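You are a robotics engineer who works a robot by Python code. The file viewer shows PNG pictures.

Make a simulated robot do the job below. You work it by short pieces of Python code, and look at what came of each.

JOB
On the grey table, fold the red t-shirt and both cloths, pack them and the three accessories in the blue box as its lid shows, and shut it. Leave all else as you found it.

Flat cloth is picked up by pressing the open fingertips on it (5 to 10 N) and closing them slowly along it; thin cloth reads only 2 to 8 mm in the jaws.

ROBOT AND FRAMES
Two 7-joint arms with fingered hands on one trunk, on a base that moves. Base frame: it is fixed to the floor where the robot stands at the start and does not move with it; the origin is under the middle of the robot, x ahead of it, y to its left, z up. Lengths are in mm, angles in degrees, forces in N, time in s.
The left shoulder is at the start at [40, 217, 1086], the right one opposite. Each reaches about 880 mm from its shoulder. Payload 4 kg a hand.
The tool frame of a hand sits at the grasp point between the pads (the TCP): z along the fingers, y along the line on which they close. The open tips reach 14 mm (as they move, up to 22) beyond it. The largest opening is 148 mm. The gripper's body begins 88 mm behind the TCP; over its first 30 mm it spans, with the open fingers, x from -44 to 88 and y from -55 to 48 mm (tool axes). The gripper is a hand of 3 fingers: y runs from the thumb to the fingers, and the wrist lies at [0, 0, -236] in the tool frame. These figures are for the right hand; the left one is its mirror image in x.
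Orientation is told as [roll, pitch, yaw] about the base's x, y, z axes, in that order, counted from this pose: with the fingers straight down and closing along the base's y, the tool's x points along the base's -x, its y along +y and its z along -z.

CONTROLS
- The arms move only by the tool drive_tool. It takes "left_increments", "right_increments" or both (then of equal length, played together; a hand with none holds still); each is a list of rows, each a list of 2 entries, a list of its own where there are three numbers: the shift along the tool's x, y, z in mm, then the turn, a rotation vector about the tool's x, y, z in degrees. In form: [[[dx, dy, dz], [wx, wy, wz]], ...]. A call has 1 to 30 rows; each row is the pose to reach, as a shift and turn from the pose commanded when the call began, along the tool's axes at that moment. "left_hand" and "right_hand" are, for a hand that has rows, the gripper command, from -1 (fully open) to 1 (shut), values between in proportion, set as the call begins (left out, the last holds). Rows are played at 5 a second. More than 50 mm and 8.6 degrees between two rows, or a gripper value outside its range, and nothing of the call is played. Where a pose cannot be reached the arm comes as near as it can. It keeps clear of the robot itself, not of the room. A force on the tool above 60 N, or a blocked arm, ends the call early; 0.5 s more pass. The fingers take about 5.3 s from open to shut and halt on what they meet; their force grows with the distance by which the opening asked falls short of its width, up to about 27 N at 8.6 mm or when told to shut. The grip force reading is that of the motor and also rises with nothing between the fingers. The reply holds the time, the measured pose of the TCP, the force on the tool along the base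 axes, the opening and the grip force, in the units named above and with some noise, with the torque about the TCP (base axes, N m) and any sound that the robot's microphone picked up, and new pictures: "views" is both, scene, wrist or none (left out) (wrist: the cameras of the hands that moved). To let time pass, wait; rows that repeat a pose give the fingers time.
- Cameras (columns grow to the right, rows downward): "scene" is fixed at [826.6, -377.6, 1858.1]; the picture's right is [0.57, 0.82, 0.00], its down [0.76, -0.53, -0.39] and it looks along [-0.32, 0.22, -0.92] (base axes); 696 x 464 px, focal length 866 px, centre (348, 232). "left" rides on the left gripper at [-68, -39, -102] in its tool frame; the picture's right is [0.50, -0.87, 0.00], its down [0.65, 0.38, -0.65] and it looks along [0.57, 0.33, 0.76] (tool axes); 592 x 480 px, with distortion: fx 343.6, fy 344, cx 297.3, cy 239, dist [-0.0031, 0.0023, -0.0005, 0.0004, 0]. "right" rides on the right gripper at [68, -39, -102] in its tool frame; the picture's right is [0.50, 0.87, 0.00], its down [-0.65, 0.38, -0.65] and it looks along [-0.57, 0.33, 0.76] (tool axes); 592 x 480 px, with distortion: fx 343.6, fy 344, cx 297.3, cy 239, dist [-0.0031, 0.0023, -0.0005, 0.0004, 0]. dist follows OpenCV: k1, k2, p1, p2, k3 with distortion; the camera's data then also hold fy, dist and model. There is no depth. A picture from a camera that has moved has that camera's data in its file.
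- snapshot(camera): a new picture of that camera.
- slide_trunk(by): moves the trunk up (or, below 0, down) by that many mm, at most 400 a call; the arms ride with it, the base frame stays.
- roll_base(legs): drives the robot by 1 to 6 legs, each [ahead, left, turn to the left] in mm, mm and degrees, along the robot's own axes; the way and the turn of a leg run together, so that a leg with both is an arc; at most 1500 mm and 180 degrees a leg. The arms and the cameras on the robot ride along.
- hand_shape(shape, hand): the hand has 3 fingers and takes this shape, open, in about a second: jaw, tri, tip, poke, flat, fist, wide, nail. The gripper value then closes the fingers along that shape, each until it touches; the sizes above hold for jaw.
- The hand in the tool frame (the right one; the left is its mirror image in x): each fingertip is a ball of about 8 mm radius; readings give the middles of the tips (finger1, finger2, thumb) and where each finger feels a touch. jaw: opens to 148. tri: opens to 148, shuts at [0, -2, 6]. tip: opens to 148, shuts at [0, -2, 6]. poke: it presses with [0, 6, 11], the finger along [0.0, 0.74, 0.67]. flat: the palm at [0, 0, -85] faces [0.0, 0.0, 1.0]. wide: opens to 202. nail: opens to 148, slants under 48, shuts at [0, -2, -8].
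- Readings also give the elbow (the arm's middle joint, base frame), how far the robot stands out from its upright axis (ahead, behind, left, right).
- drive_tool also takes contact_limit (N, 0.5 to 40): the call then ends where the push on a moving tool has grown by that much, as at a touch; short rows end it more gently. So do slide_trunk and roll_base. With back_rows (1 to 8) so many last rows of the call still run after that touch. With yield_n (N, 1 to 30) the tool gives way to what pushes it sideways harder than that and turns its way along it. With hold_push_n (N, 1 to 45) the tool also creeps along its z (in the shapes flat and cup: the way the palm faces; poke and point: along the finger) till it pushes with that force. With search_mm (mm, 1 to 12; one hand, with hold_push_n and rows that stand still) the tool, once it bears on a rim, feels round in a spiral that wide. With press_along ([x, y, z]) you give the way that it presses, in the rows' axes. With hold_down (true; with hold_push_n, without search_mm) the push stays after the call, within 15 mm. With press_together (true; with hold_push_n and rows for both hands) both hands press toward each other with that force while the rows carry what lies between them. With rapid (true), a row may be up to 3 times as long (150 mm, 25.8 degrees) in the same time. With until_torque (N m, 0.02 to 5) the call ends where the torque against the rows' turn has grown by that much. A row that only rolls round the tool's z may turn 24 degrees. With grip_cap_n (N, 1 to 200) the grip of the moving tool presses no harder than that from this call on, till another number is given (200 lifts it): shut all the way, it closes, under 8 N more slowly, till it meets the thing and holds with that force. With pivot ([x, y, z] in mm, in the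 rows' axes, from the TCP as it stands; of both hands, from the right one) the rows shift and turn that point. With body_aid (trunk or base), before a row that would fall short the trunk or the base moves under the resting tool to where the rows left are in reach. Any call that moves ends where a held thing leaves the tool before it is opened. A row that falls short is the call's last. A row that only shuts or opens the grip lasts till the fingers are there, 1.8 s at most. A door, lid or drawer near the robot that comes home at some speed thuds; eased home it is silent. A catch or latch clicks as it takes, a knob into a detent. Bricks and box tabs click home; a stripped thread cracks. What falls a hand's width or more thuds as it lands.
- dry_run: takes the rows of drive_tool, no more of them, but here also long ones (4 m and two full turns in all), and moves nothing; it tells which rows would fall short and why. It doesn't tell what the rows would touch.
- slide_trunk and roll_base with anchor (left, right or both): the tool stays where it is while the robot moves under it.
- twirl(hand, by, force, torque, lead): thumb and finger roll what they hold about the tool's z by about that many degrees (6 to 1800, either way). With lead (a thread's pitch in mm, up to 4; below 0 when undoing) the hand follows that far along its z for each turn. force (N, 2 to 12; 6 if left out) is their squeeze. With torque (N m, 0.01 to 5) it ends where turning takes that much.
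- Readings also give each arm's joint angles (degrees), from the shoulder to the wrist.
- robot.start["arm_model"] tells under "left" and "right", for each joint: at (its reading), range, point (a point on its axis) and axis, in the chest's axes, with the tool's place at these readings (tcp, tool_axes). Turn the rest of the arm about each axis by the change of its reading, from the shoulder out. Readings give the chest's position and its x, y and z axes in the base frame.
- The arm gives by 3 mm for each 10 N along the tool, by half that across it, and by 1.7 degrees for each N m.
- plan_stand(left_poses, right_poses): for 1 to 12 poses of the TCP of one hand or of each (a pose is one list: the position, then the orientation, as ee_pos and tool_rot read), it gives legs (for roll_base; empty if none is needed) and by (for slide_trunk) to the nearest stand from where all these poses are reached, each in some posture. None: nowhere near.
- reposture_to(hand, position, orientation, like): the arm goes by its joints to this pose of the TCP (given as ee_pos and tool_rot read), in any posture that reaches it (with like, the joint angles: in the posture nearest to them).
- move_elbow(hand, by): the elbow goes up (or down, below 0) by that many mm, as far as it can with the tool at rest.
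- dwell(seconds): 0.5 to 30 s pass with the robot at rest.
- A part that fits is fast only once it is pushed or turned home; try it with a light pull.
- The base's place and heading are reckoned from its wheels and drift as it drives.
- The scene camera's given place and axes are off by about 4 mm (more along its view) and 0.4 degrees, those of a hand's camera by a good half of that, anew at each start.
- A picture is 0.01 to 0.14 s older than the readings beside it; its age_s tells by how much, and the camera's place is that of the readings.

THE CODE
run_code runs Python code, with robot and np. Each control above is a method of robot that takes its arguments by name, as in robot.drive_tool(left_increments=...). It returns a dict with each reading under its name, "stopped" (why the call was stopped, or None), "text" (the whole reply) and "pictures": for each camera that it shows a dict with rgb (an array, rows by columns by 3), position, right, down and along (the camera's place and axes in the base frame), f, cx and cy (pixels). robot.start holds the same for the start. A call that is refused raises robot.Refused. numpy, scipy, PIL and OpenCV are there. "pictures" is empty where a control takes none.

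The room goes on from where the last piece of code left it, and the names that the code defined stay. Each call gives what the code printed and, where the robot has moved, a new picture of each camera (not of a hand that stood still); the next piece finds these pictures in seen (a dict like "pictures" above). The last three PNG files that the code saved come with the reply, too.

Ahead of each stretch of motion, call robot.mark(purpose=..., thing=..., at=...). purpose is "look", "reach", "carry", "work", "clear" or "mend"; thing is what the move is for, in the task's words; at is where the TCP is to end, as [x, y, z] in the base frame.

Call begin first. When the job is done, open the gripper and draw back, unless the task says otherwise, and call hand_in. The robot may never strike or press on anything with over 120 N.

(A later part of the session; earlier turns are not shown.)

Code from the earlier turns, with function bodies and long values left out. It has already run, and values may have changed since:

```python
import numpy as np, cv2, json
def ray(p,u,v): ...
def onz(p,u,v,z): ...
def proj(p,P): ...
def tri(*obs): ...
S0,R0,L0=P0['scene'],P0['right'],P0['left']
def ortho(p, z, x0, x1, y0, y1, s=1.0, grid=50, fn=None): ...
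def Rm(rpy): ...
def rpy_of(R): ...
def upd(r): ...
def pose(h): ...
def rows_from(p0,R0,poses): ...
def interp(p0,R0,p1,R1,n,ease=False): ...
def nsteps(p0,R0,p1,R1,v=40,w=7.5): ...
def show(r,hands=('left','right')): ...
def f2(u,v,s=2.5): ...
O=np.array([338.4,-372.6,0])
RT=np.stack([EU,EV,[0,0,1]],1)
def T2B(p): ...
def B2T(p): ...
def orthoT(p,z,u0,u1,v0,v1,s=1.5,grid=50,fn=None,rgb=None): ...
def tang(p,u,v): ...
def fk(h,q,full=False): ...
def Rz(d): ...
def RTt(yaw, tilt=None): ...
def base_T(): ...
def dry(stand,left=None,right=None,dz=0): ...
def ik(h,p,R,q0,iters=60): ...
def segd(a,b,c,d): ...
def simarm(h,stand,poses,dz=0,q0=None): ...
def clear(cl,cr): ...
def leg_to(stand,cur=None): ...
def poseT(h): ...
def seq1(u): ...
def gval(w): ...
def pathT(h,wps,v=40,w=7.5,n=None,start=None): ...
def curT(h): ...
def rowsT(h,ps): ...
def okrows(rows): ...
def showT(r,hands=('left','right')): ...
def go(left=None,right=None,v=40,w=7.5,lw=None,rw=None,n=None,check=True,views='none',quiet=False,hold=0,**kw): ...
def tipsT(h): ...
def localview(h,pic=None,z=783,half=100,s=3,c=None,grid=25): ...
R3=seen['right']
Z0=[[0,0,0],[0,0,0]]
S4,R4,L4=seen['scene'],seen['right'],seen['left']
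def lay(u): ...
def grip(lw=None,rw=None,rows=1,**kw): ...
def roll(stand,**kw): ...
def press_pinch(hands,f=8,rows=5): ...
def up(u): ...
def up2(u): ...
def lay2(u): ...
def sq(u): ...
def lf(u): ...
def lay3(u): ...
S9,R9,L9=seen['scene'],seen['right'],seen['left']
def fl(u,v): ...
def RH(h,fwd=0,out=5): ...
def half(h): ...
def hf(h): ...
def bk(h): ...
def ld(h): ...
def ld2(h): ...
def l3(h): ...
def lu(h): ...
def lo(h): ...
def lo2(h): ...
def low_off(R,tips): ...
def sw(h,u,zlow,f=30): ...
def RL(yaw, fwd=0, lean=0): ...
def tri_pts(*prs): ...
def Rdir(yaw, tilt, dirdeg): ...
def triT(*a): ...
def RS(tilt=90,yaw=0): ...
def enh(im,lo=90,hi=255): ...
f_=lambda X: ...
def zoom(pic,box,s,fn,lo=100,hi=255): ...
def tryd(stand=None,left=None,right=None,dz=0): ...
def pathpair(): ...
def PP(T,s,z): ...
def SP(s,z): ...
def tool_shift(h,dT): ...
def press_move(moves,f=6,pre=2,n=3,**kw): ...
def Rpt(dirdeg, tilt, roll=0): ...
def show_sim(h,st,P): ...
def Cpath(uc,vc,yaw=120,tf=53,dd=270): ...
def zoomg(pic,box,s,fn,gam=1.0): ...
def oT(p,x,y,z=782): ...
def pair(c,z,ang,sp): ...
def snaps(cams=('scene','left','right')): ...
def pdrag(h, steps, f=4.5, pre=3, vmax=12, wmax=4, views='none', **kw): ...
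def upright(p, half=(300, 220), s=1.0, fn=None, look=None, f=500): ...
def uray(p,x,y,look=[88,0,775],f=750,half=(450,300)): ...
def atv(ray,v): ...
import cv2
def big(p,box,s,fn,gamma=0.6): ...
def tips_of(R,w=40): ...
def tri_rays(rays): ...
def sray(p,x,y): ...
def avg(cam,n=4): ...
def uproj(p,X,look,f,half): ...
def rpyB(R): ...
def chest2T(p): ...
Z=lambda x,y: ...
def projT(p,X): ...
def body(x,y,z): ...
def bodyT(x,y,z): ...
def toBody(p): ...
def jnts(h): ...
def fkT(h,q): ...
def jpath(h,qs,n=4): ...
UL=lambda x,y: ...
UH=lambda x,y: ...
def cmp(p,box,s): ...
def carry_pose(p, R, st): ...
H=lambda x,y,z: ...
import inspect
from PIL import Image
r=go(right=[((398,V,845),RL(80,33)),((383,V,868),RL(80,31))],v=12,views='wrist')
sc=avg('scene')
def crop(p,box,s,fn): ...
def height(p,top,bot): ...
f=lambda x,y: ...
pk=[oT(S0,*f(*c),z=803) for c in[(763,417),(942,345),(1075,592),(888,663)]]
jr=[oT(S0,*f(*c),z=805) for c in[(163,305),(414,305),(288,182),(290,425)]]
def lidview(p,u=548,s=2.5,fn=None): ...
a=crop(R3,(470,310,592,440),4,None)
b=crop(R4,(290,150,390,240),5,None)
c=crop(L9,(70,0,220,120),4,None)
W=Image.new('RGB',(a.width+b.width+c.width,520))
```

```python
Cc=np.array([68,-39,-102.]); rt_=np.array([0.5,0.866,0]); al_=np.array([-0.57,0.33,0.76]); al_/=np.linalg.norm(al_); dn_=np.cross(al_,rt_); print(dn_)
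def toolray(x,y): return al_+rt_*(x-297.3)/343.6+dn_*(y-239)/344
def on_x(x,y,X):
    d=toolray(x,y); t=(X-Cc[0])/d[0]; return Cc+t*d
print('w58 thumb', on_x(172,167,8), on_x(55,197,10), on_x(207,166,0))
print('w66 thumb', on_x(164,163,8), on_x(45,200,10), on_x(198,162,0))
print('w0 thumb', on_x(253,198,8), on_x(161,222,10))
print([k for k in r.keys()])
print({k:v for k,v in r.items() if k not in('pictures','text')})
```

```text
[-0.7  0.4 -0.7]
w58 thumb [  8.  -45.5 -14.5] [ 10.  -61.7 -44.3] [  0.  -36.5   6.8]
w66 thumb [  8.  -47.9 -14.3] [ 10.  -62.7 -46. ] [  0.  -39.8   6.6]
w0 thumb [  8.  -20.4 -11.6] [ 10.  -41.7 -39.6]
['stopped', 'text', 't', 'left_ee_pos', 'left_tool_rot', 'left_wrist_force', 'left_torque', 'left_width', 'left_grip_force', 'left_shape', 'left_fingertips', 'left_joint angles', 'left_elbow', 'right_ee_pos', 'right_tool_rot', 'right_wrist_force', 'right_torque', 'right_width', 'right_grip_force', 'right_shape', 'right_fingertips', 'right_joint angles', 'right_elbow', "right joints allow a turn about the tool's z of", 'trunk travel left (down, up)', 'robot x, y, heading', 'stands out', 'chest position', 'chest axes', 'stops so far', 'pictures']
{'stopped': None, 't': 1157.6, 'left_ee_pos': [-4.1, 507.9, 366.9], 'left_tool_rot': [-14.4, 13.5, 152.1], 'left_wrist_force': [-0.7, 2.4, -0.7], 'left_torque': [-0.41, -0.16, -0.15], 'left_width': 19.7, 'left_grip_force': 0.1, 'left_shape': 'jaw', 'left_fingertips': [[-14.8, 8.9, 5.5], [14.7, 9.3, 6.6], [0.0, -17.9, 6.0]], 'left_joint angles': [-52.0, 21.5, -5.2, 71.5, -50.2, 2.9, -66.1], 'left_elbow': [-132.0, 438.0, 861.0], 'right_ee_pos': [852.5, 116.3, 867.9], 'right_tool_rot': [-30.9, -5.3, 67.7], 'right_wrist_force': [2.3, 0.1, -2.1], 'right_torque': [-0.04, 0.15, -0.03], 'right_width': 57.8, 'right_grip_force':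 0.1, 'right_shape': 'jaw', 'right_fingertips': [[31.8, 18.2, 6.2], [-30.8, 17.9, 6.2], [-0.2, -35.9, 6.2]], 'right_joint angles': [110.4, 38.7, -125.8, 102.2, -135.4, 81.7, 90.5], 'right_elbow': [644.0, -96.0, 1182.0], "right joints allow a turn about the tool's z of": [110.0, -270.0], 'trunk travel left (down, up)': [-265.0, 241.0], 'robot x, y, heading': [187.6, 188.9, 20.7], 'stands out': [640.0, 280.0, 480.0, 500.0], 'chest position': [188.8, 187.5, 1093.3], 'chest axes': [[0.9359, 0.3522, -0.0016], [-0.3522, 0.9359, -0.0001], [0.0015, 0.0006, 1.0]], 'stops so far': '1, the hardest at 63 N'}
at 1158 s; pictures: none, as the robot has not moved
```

```python
pr=avg('right')
a=orthoT(pr,823,270,400,490,720,4,10); b=orthoT(pr,836,270,400,490,720,4,10); c=orthoT(pr,784,270,400,490,720,4,10)
Image.fromarray(np.vstack([a,b,c])).save('o.png')
print(B2T(pr['position']))
```

```text
[352.6 523.7 969.1]
at 1158 s; pictures: o.png
```

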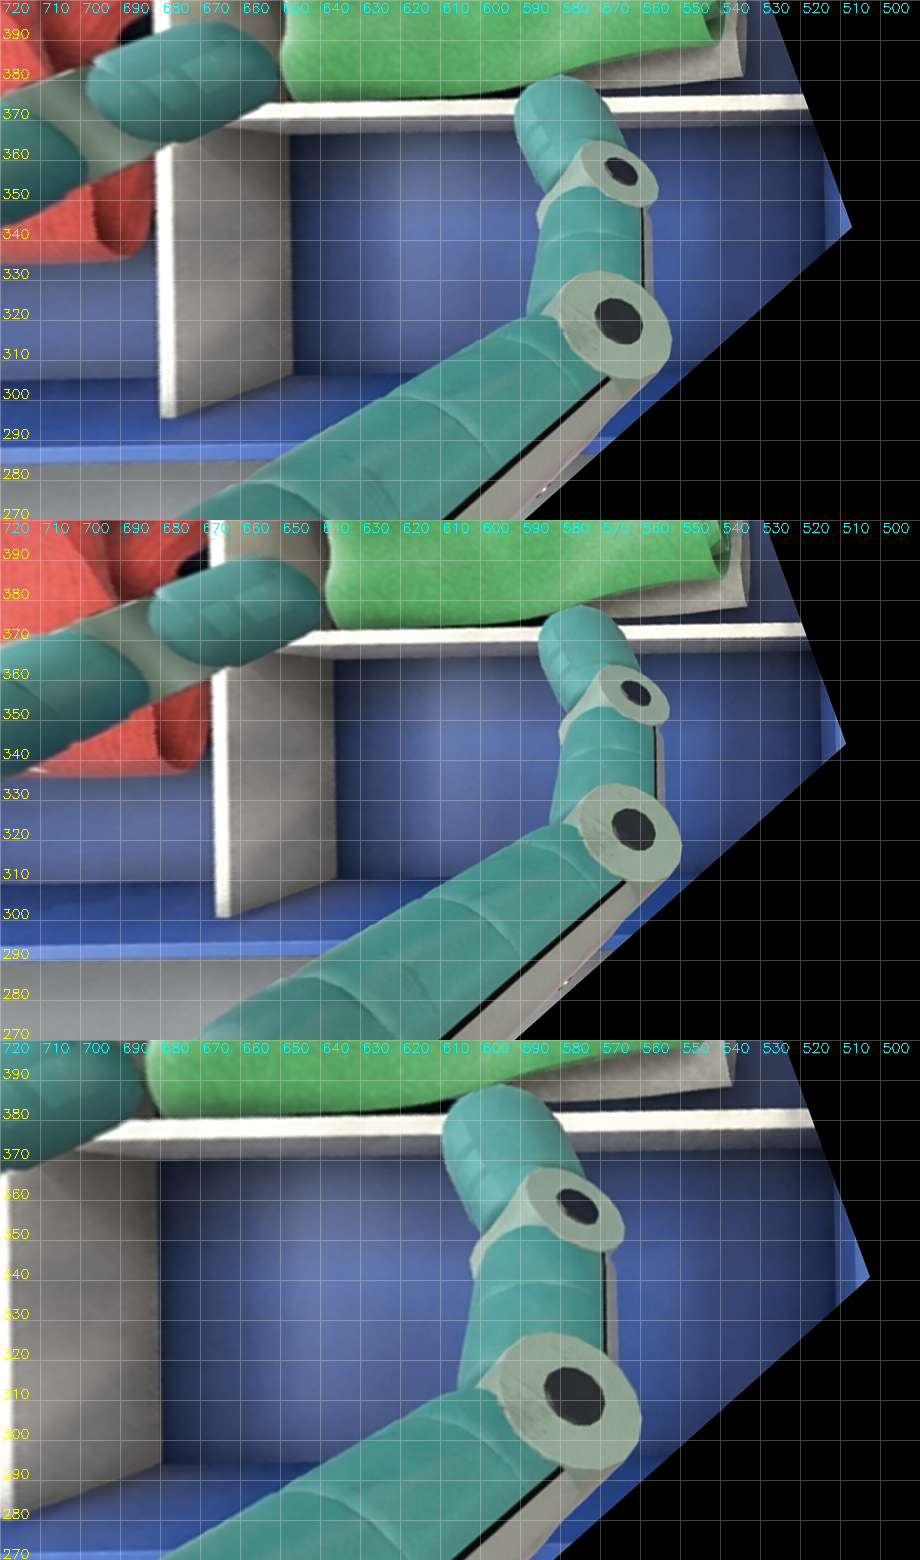

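```python
print(tryd(None,right=[((220,524,850),RL(90)),((220,524,803),RL(90)),((335,559,870),RL(90)),((335,559,823),RL(90)),((452,437,870),RL(140)),((452,437,810),RL(140)),((335,600,870),RL(90)),((140,432,870),RL(90)),((140,432,805),RL(90)),((335,637,870),RL(90))]))
robot.mark(purpose='reach',thing='pink accessory box',at=T2B([220,524,803]).tolist())
r=go(right=[((320,572,885),RL(84,20)),((250,538,880),RL(89,4)),((220,524,850),RL(90))],rw=66,views='both')
pr=avg('right')
Image.fromarray(np.hstack([localview('right',pr,z=803,half=60,s=5,grid=10),localview('right',pr,z=780,half=60,s=5,grid=10)])).save('lv.png')
```

```text
every row is in reach
t 1159.3 stopped: None
  right [220.  523.4 849.7] [-0.1 -0.1 89.9] F [ 1.9  0.7 -1.1] w 66.4 g 0.0 q [ 112.   52. -122.  120. -109.   85.   73.] elb [ 221.  257. 1173.]
at 1159 s; pictures: scene, right, lv.png
```

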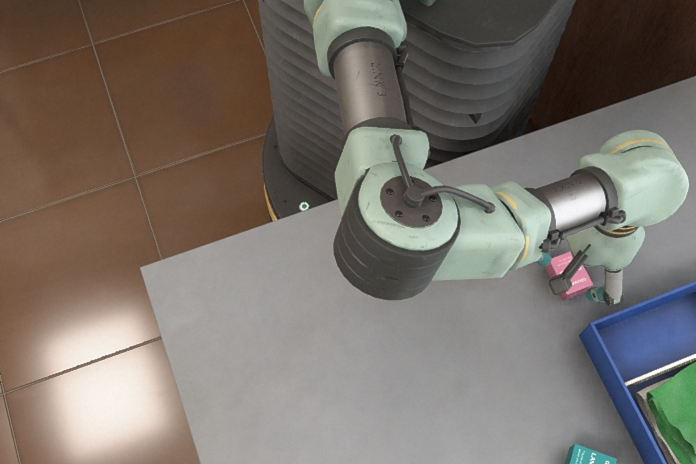

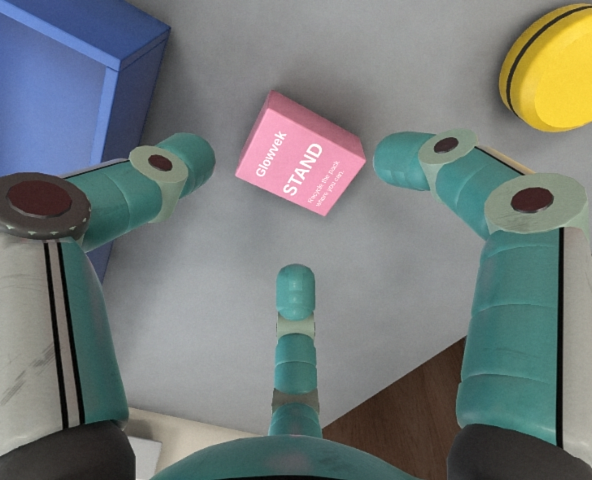

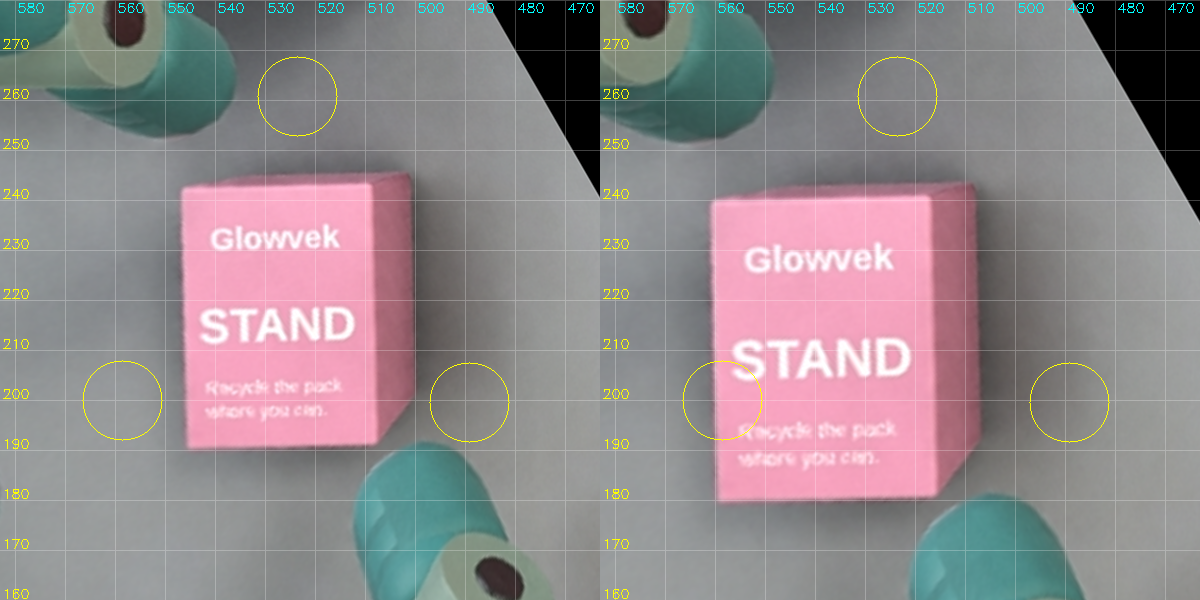

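```python
go(right=[((219.8,527,830),RL(91)),((219.8,527,803),RL(91))],v=20,rw=58)
r=grip(rw=None,rows=1) if False else upd(robot.drive_tool(right_increments=[Z0]*2,right_hand=1,grip_cap_n=6,views='wrist'))
showT(r,['right']); print(r['text'][:900]); print(tipsT('right'))
```

```text
t 1160.5 stopped: None
  right [219.8 526.5 803. ] [ 0.  -0.1 91. ] F [ 1.5  0.3 -1.6] w 57.0 g 0.1 q [ 107.   51. -124.  118. -113.   79.   76.] elb [ 228.  269. 1150.]
t 1162.0 stopped: None
  right [219.6 526.7 802.8] [ 0.  -0.1 91. ] F [ 1.6  0.2 -1.6] w 40.5 g 6.3 q [ 107.   51. -124.  118. -113.   79.   76.] elb [ 228.  269. 1150.]
t: 1162.0
left_ee_pos: [-4.0, 507.9, 367.0]
left_tool_rot: [-14.4, 13.5, 152.1]
left_wrist_force: [-0.5, 2.7, -1.1]
left_mean force: [-0.67, 2.74, -1.12]
left_torque: [-0.44, -0.15, -0.16]
left_width: 19.7
left_grip_force: 0.1
left_shape: jaw
left_fingertips: [[-14.8, 8.9, 5.5], [14.7, 9.3, 6.6], [0.0, -17.9, 6.0]]
left_joint angles: [-52.0, 21.5, -5.3, 71.6, -50.1, 2.8, -66.0]
left_elbow: [-132.0, 439.0, 861.0]
right_ee_pos: [677.3, 86.5, 802.8]
right_tool_rot: [0.0, -0.1, 77.2]
right_wrist_force: [1.6, -0.2, -1.6]
right_mean force: [1.63, -0.15, -1.55]
right_torque: [0.01, 0.27, 0.03]
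right_width: 40.5
right_grip_force: 6.3
right_shape: jaw
right_fingertips: [[24.2, 14.2, 5.2], [-25.4, 13.8, 6.2], [-0.1, -25.8, 4.2]]
right_touch: [[19.5, 14.5, 5.6], [-19.0, 14.6, 5.9], [-0.1, -20.1, 6.3]]
right_joint angles: [106.7, 50.8, -124.0, 118.3, -112.8, 78.7, 75.6]
right_elbow: [624.0, -166.0, 
[array([205.8, 502.3, 797.6]), array([205.4, 551.9, 796.6]), array([245.4, 527.2, 798.6])]
at 1162 s; pictures: scene, right
```

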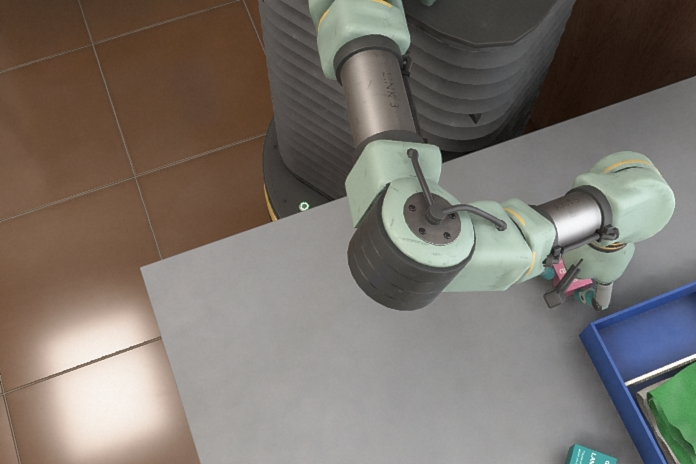

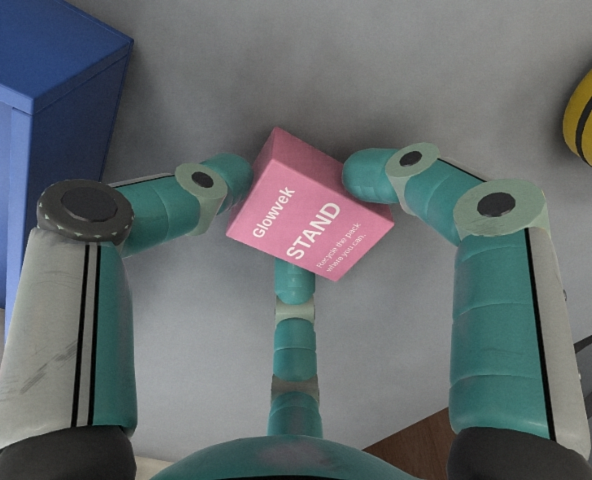

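```python
robot.mark(purpose='carry',thing='pink accessory box',at=T2B([330.5,559,823]).tolist())
r=go(right=[((222,528,840),RL(91)),((245,536,876),RL(91)),((315,555,878),RL(91)),((331,559,862),RL(91))],v=30,views='both')
pr=avg('right'); print(tipsT('right'), r.get('right_touch'))
z=poseT('right')[0][2]
Image.fromarray(np.hstack([localview('right',pr,z=zz,half=60,s=4,grid=10) for zz in (z,836,823)])).save('lv.png')
```

```text
t 1164.0 stopped: None
  right [331.  558.2 862.1] [ 0.  -0.1 91. ] F [ 0.6  0.2 -1.4] w 40.8 g 6.3 q [ 110.   44. -123.   91. -100.   86.   48.] elb [ 230.  307. 1177.]
[array([317.2, 533.7, 856.9]), array([314.8, 581.7, 857. ]), array([356.8, 558.7, 857.9])] [[20.1, 13.6, 6.0], [-17.5, 15.0, 4.9], [-0.5, -19.8, 5.1]]
at 1164 s; pictures: scene, right, lv.png
```

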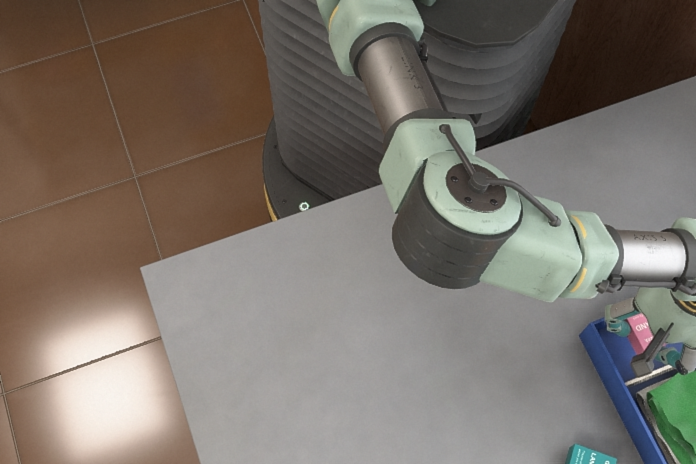

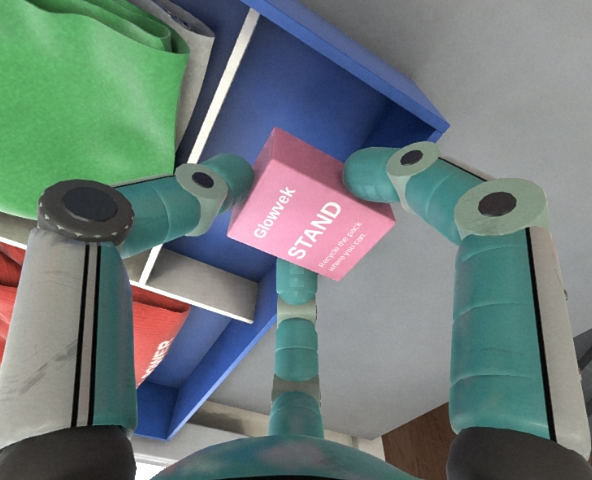

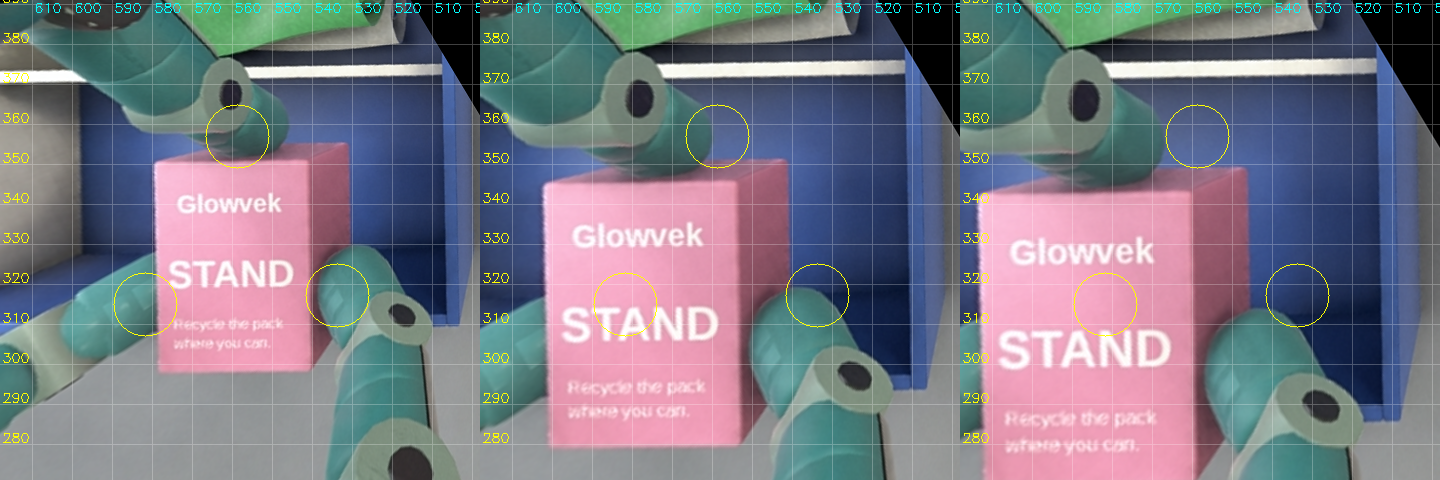

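```python
r=go(right=[((333,559,850),RL(91)),((332,559,832),RL(91)),((331,559,823),RL(91))],v=8,contact_limit=4)
print(r.get('right_touch'))
if not r['stopped']:
    r=go(right=[((329.5,559,823),RL(91))],n=4,rw=49,views='both')
    print(tipsT('right'),r.get('right_touch'), r['text'][-400:])
```

```text
t 1166.1 stopped: None
  right [330.8 559.  823.4] [ 0.   0.  90.9] F [1.6 2.2 0.1] w 39.7 g 5.9 q [ 106.   44. -122.   90. -102.   82.   51.] elb [ 235.  313. 1155.]
[[18.9, 16.2, 5.2], [-18.9, 15.2, 5.4], [-0.1, -19.9, 6.0]]
t 1168.1 stopped: None
  right [329.6 558.3 823.2] [ 0.  -0.1 91. ] F [ 1.9  0.9 -1.8] w 48.3 g 0.1 q [ 106.   44. -122.   91. -102.   82.   51.] elb [ 234.  311. 1155.]
[array([311.4, 527.6, 816.4]), array([312.7, 584.7, 817.9]), array([359.9, 559. , 817.1])] None 51.3]
right_elbow: [640.0, -126.0, 1155.0]
right joints allow a turn about the tool's z of: [120.0, -220.0]
trunk travel left (down, up): [-265.0, 241.0]
robot x, y, heading: [187.6, 188.9, 20.7]
stands out: [600.0, 280.0, 480.0, 530.0]
chest position: [189.0, 187.2, 1093.5]
chest axes: [[0.936, 0.3521, -0.0017], [-0.3521, 0.936, 0.0002], [0.0017, 0.0004, 1.0]]
stops so far: 1, the hardest at 63 N
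at 1168 s; pictures: scene, right
```

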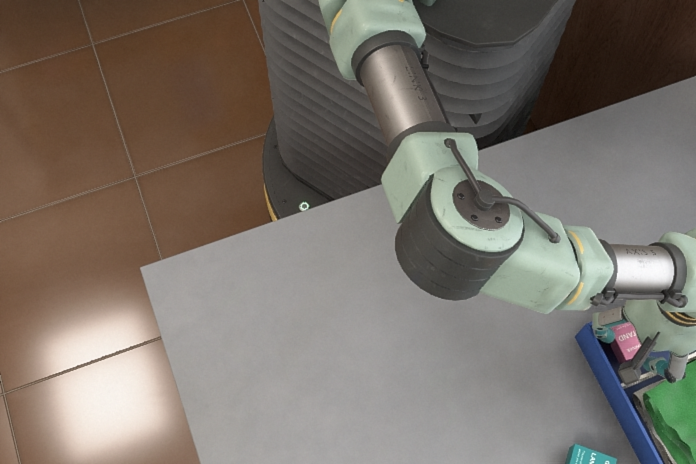

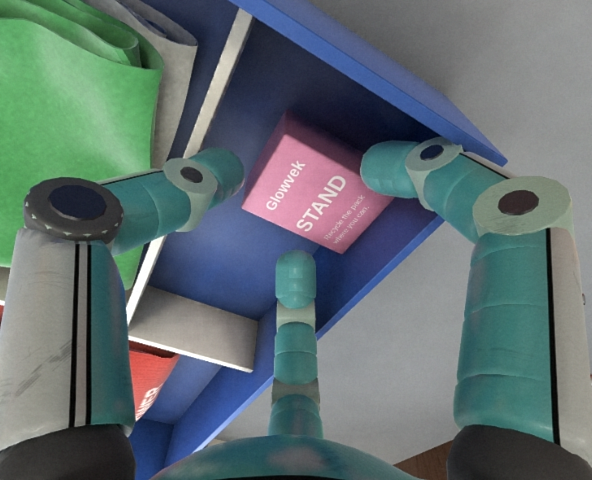

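```python
pr=avg('right'); sc=avg('scene')
Image.fromarray(np.hstack([localview('right',pr,z=zz,half=60,s=4,grid=10) for zz in (807,836,823)])).save('lv.png')
Image.fromarray(np.hstack([orthoT(p,780,260,480,400,600,3,20) for p in (S0,sc)])).save('o.png')
```

```text
at 1168 s; pictures: lv.png, o.png
```

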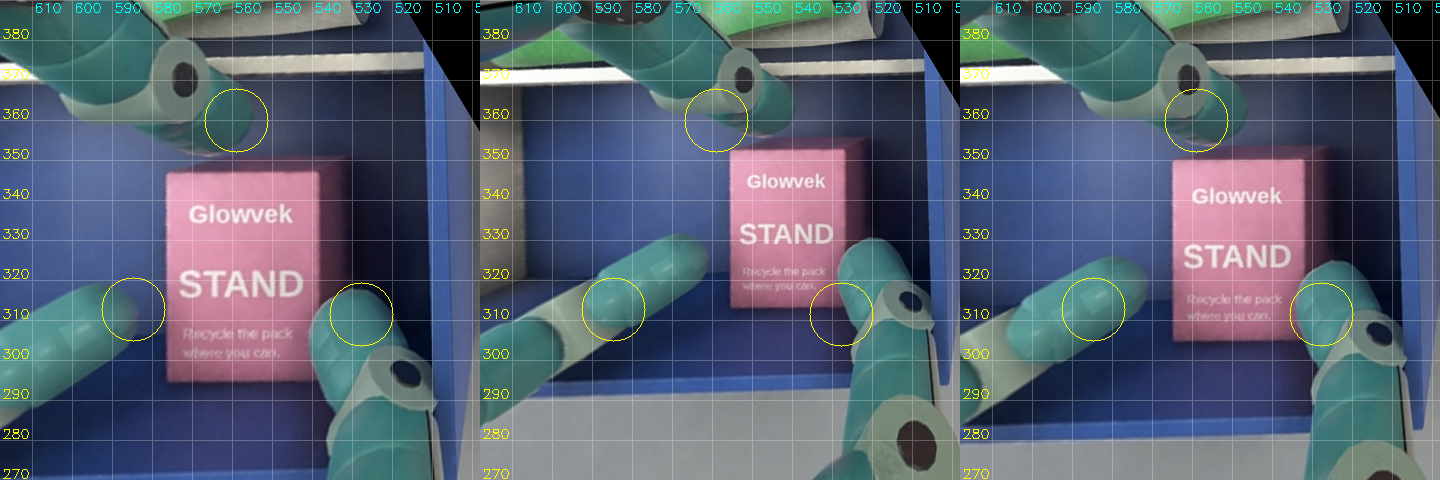

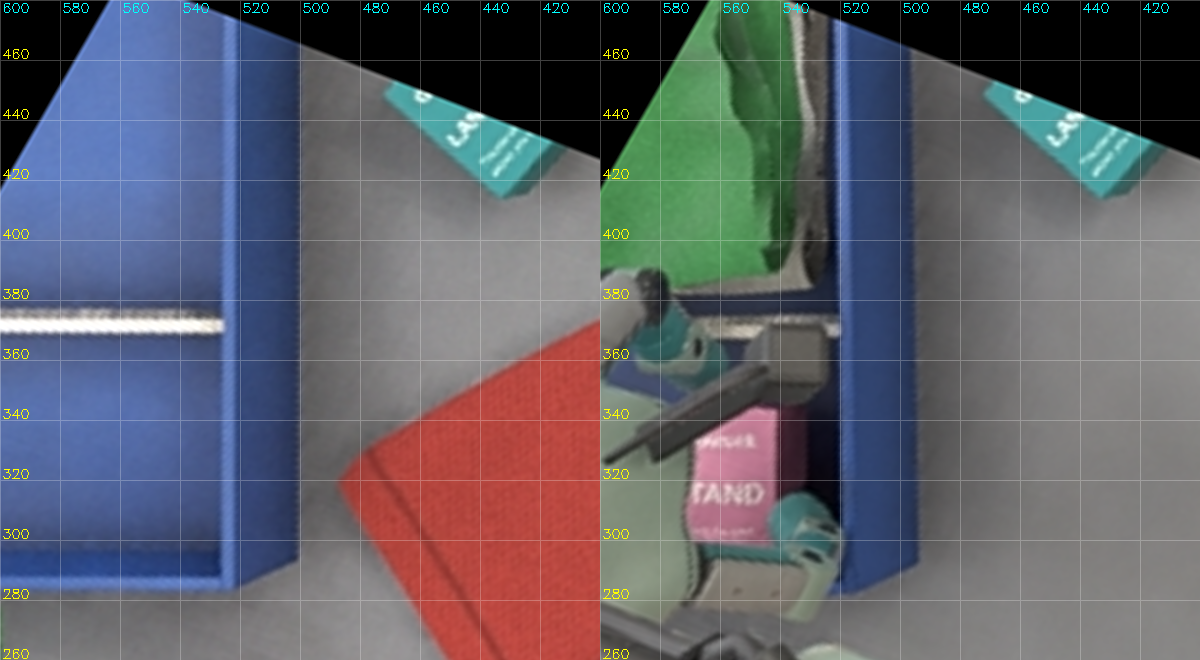

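```python
robot.mark(purpose='reach',thing='teal accessory box',at=T2B([449,438,811]).tolist())
go(right=[((330,559,862),RL(91))])
r=go(right=[((345,545,885),RL(98)),((430,455,885),RL(134)),((449,438,862),RL(139.6))],rw=68,views='both')
pr=avg('right')
Image.fromarray(np.hstack([localview('right',pr,z=zz,half=60,s=5,grid=10) for zz in (811,780)])).save('lv.png')
```

```text
t 1169.1 stopped: None
  right [330.3 558.4 861.8] [-0.1 -0.1 91. ] F [ 1.2  0.1 -2. ] w 49.4 g 0.0 q [ 110.   44. -122.   91. -100.   86.   49.] elb [ 230.  307. 1175.]
t 1171.2 stopped: None
  right [449.2 436.4 861.3] [ -0.1   0.  139.7] F [ 1.5  0.4 -1.4] w 67.8 g 0.0 q [ 108.   50. -125.   64.  -97.   91.  -34.] elb [ 227.  272. 1155.]
at 1171 s; pictures: scene, right, lv.png
```

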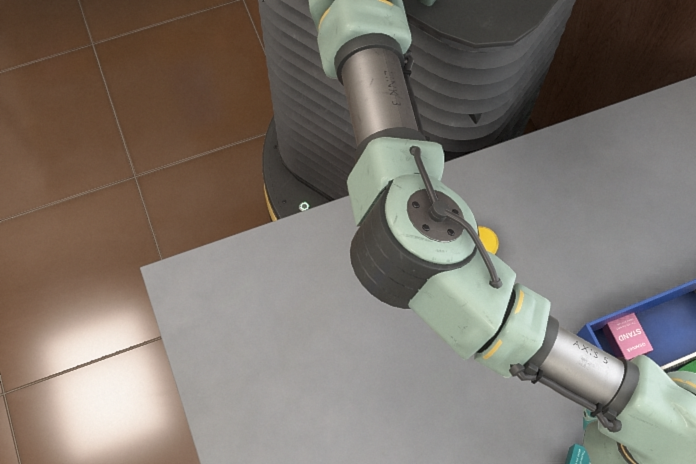

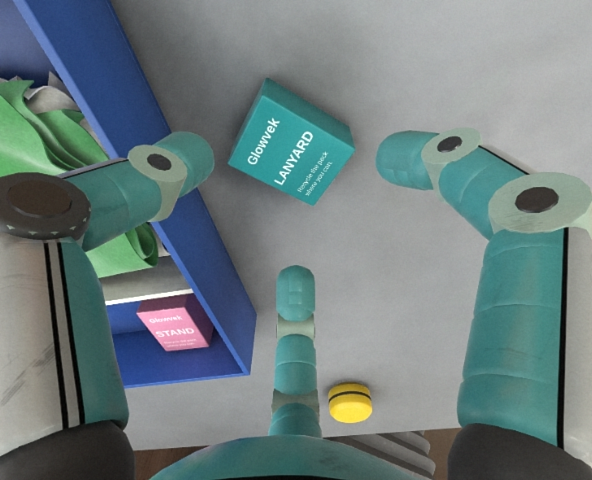

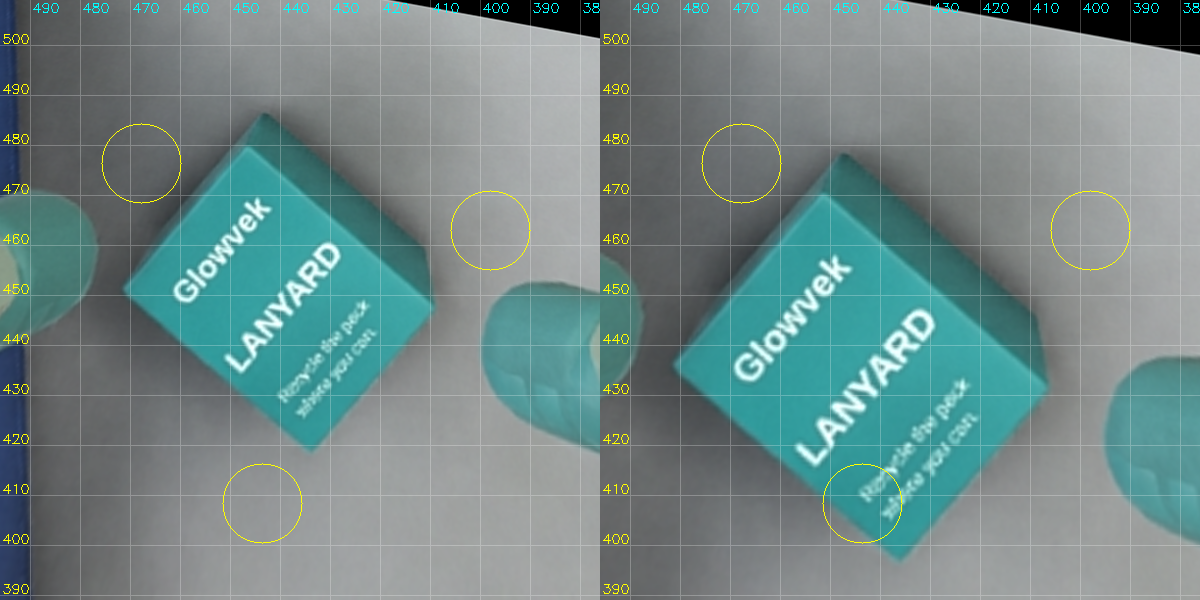

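```python
go(right=[((450.3,443.5,835),RL(139.5)),((450.3,443.5,808),RL(139.5))],v=20,rw=58)
r=upd(robot.drive_tool(right_increments=[Z0]*2,right_hand=1,grip_cap_n=6,views='wrist'))
showT(r,['right']); print(r.get('right_touch'), r['right_fingertips'])
if r.get('right_touch') and len(r['right_touch'])==3 and 35<r['right_width']<46:
    robot.mark(purpose='carry',thing='teal accessory box',at=T2B([330,576,824]).tolist())
    r=go(right=[((449,445,850),RL(139)),((432,465,882),RL(132)),((350,575,884),RL(96)),((331,600,868),RL(91.5))],v=35,views='both')
    pr=avg('right'); print(tipsT('right'), r.get('right_touch'))
    z=poseT('right')[0][2]
    Image.fromarray(np.hstack([localview('right',pr,z=zz,half=80,s=3,grid=10) for zz in (z,836,823)])).save('lv.png')
    Image.fromarray(np.hstack([localview('right',pr,z=zz,half=100,s=3,grid=10) for zz in (807,784)])).save('lv2.png')
```

```text
t 1172.6 stopped: None
  right [450.6 443.  807.9] [ -0.1   0.1 139.6] F [ 1.5  0.4 -1.2] w 57.5 g 0.0 q [ 100.   49. -123.   63.  -96.   84.  -31.] elb [ 234.  282. 1125.]
t 1174.7 stopped: None
  right [450.4 442.3 807.3] [ -0.1   0.1 139.6] F [ 1.8  0.6 -1.2] w 43.2 g 5.9 q [ 100.   49. -123.   63.  -96.   84.  -31.] elb [ 233.  281. 1125.]
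[[20.3, 15.3, 5.7], [-18.7, 15.4, 6.3], [-0.1, -21.9, 4.8]] [[25.7, 15.6, 6.0], [-25.1, 14.7, 6.4], [0.0, -28.2, 4.8]]
t 1177.3 stopped: None
  right [330.4 599.8 868.3] [ 0.   0.2 91.6] F [ 1.5 -0.2 -1.3] w 43.2 g 6.4 q [ 107.   39. -118.   85. -101.   89.   48.] elb [ 234.  345. 1171.]
[array([315.5, 573.7, 862.4]), array([315. , 624.5, 861.8]), array([358.5, 600.6, 863.5])] [[19.8, 15.0, 5.6], [-18.6, 15.6, 6.0], [0.7, -22.5, 6.1]]
at 1177 s; pictures: scene, right, lv.png, lv2.png
```

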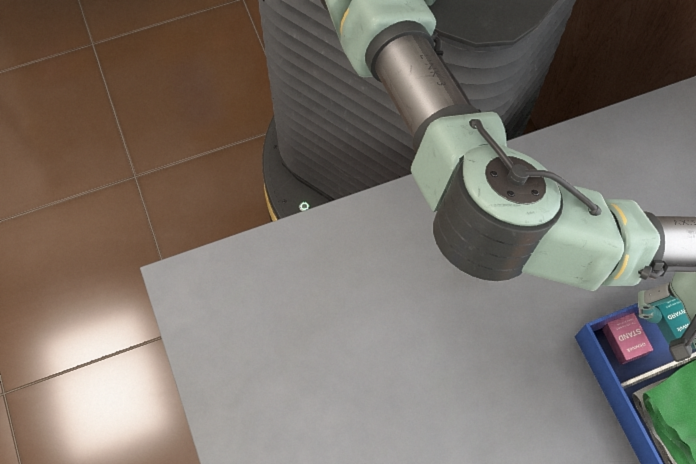

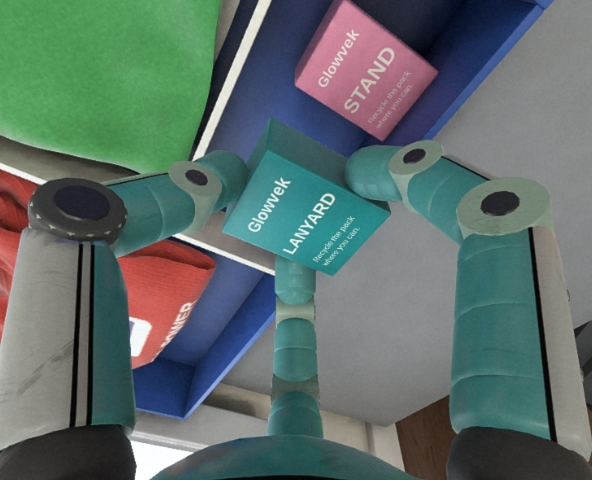

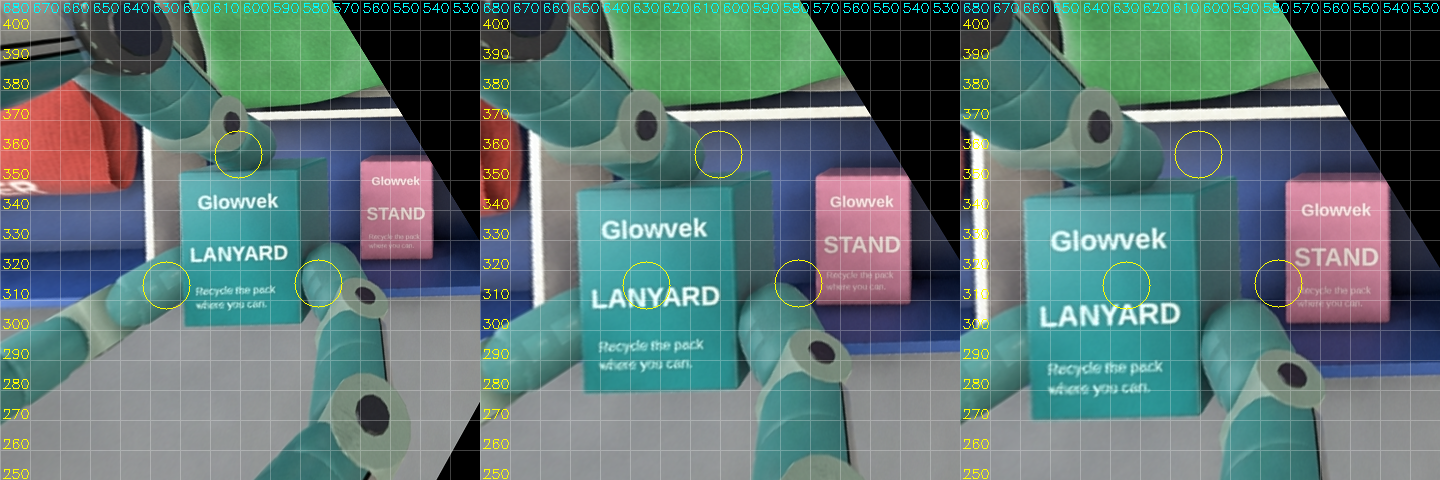

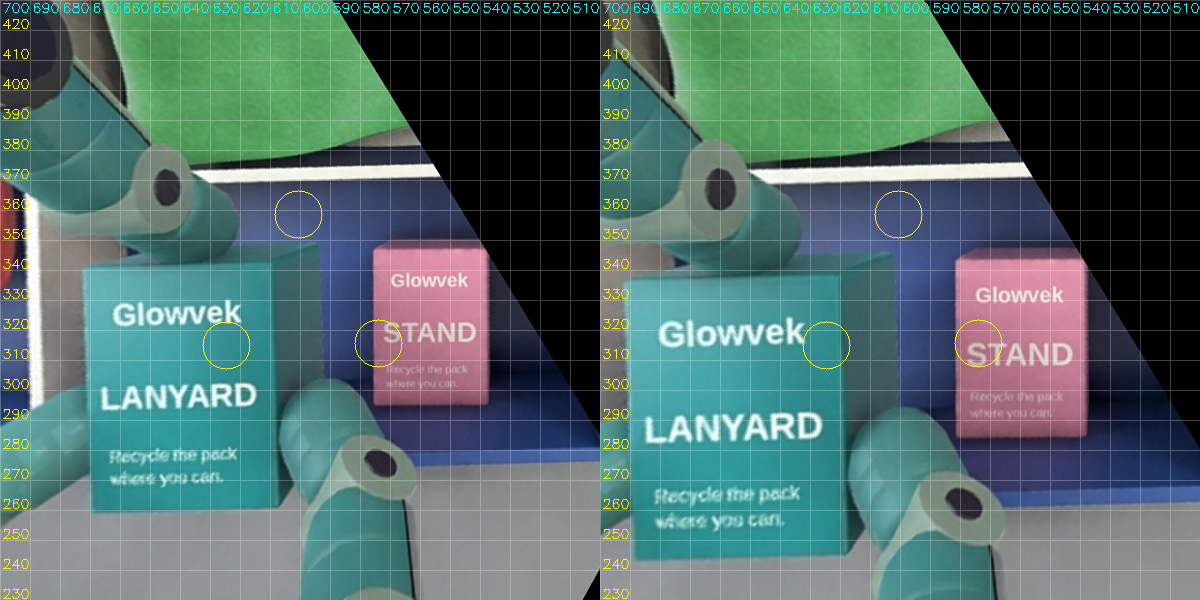

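```python
r=go(right=[((327.5,601,855),RL(91.5)),((327,601,835),RL(91.5)),((326.5,600,824),RL(91.5))],v=10,contact_limit=4)
if not r['stopped']:
    r=go(right=[((327,575,824),RL(91.5))],v=7,contact_limit=4,views='wrist')
    crop(r['pictures']['right'],(0,0,592,480),1,'a.png')
if not r['stopped']:
    r=go(right=[((326.5,576.5,824),RL(91.5))],n=4,rw=50,views='both')
    print(tipsT('right'),r.get('right_touch'))
    Image.fromarray(np.hstack([localview('right',r['pictures']['right'],z=zz,half=80,s=3,grid=10) for zz in (807,812,823)])).save('lv.png')
```

```text
t 1179.5 stopped: None
  right [326.  600.6 824.5] [ 0.1  0.1 91.7] F [ 2.   0.7 -0.9] w 42.1 g 6.1 q [ 102.   39. -118.   86. -103.   85.   51.] elb [ 238.  349. 1146.]
t 1181.8 stopped: None
  right [326.4 574.7 824.2] [ 0.1  0.1 91.7] F [ 1.3  1.5 -1.1] w 43.2 g 6.0 q [ 103.   43. -118.   89. -104.   84.   51.] elb [ 237.  324. 1146.]
t 1183.6 stopped: None
  right [326.7 575.8 824.3] [ 0.1  0.2 91.7] F [ 2.   1.1 -0.4] w 48.6 g 0.0 q [ 103.   42. -118.   89. -104.   84.   51.] elb [ 237.  325. 1146.]
[array([311.5, 546.4, 820.1]), array([309.4, 603.6, 817.8]), array([357.5, 577.3, 818.6])] [[27.9, 18.0, 15.1], None, None]
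at 1184 s; pictures: scene, right, a.png, lv.png
```

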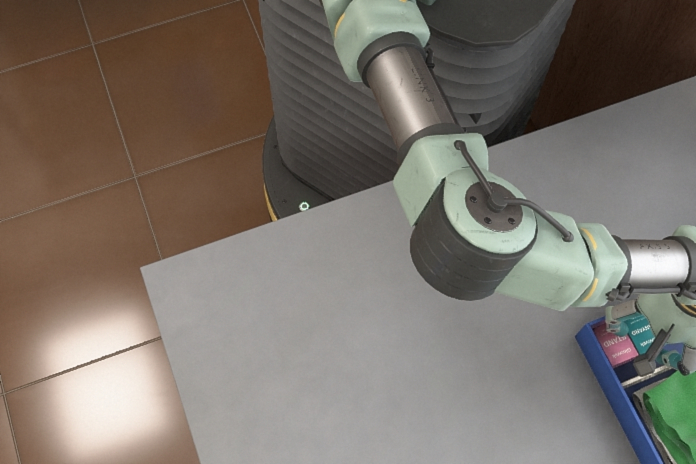

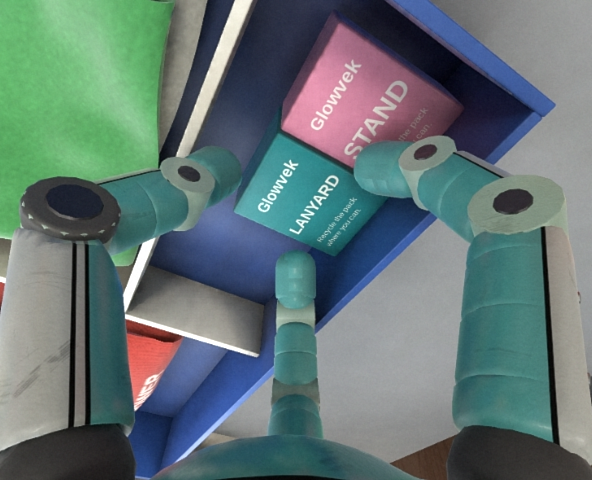

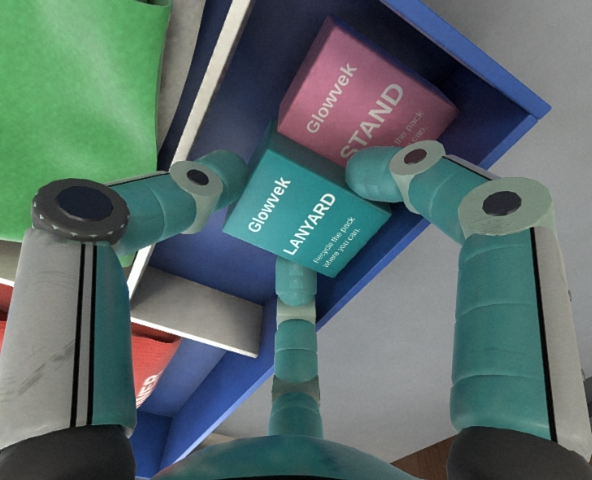

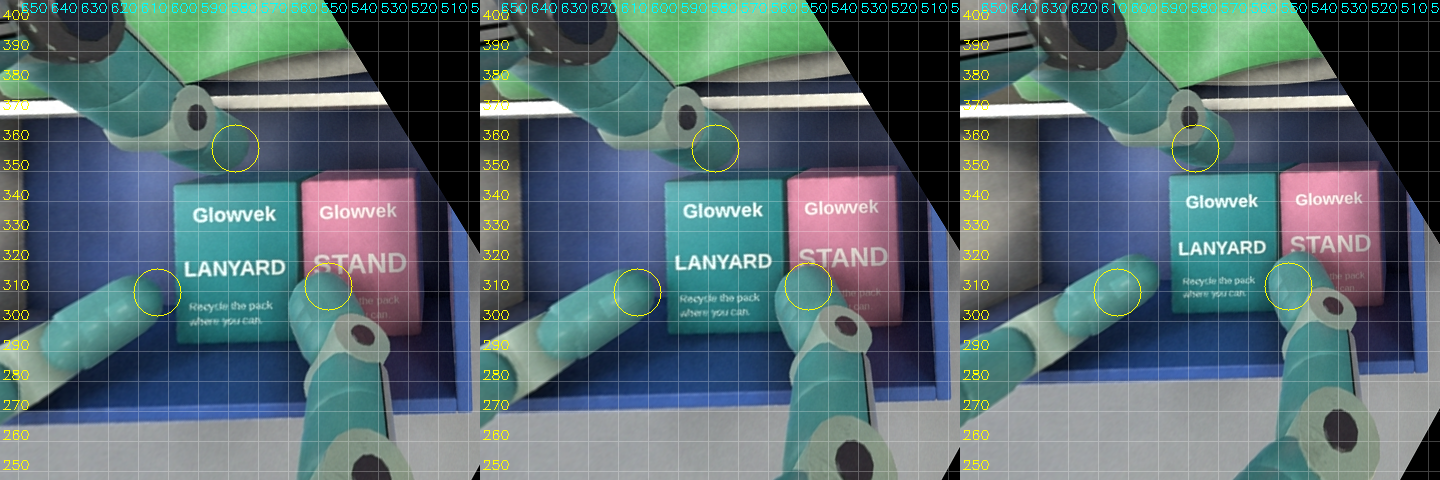

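```python
robot.mark(purpose='reach',thing='yellow accessory tin',at=T2B([140,434,806]).tolist())
go(right=[((327,577,862),RL(91.5))])
r=go(right=[((305,562,878),RL(91)),((165,455,878),RL(90)),((140,434.5,855),RL(90))],rw=70,views='both')
pr=avg('right')
Image.fromarray(np.hstack([localview('right',pr,z=zz,half=50,s=5,grid=10) for zz in (805,792,780)])).save('lv.png')
upright(pr,(250,200),fn='up.png',look=[140,434,795],f=900);
```

```text
t 1184.6 stopped: None
  right [326.2 576.4 861.3] [ 0.1  0.1 91.6] F [ 1.2  0.7 -2. ] w 50.0 g 0.0 q [ 107.   43. -118.   90. -103.   89.   49.] elb [ 233.  320. 1167.]
t 1186.6 stopped: None
  right [140.  433.9 855.2] [-0.3 -0.3 90.2] F [ 1.6  0.8 -1.4] w 69.4 g 0.2 q [ 116.   68. -122.  143. -119.   93.   78.] elb [ 185.  163. 1149.]
at 1187 s; pictures: scene, right, lv.png, up.png
```

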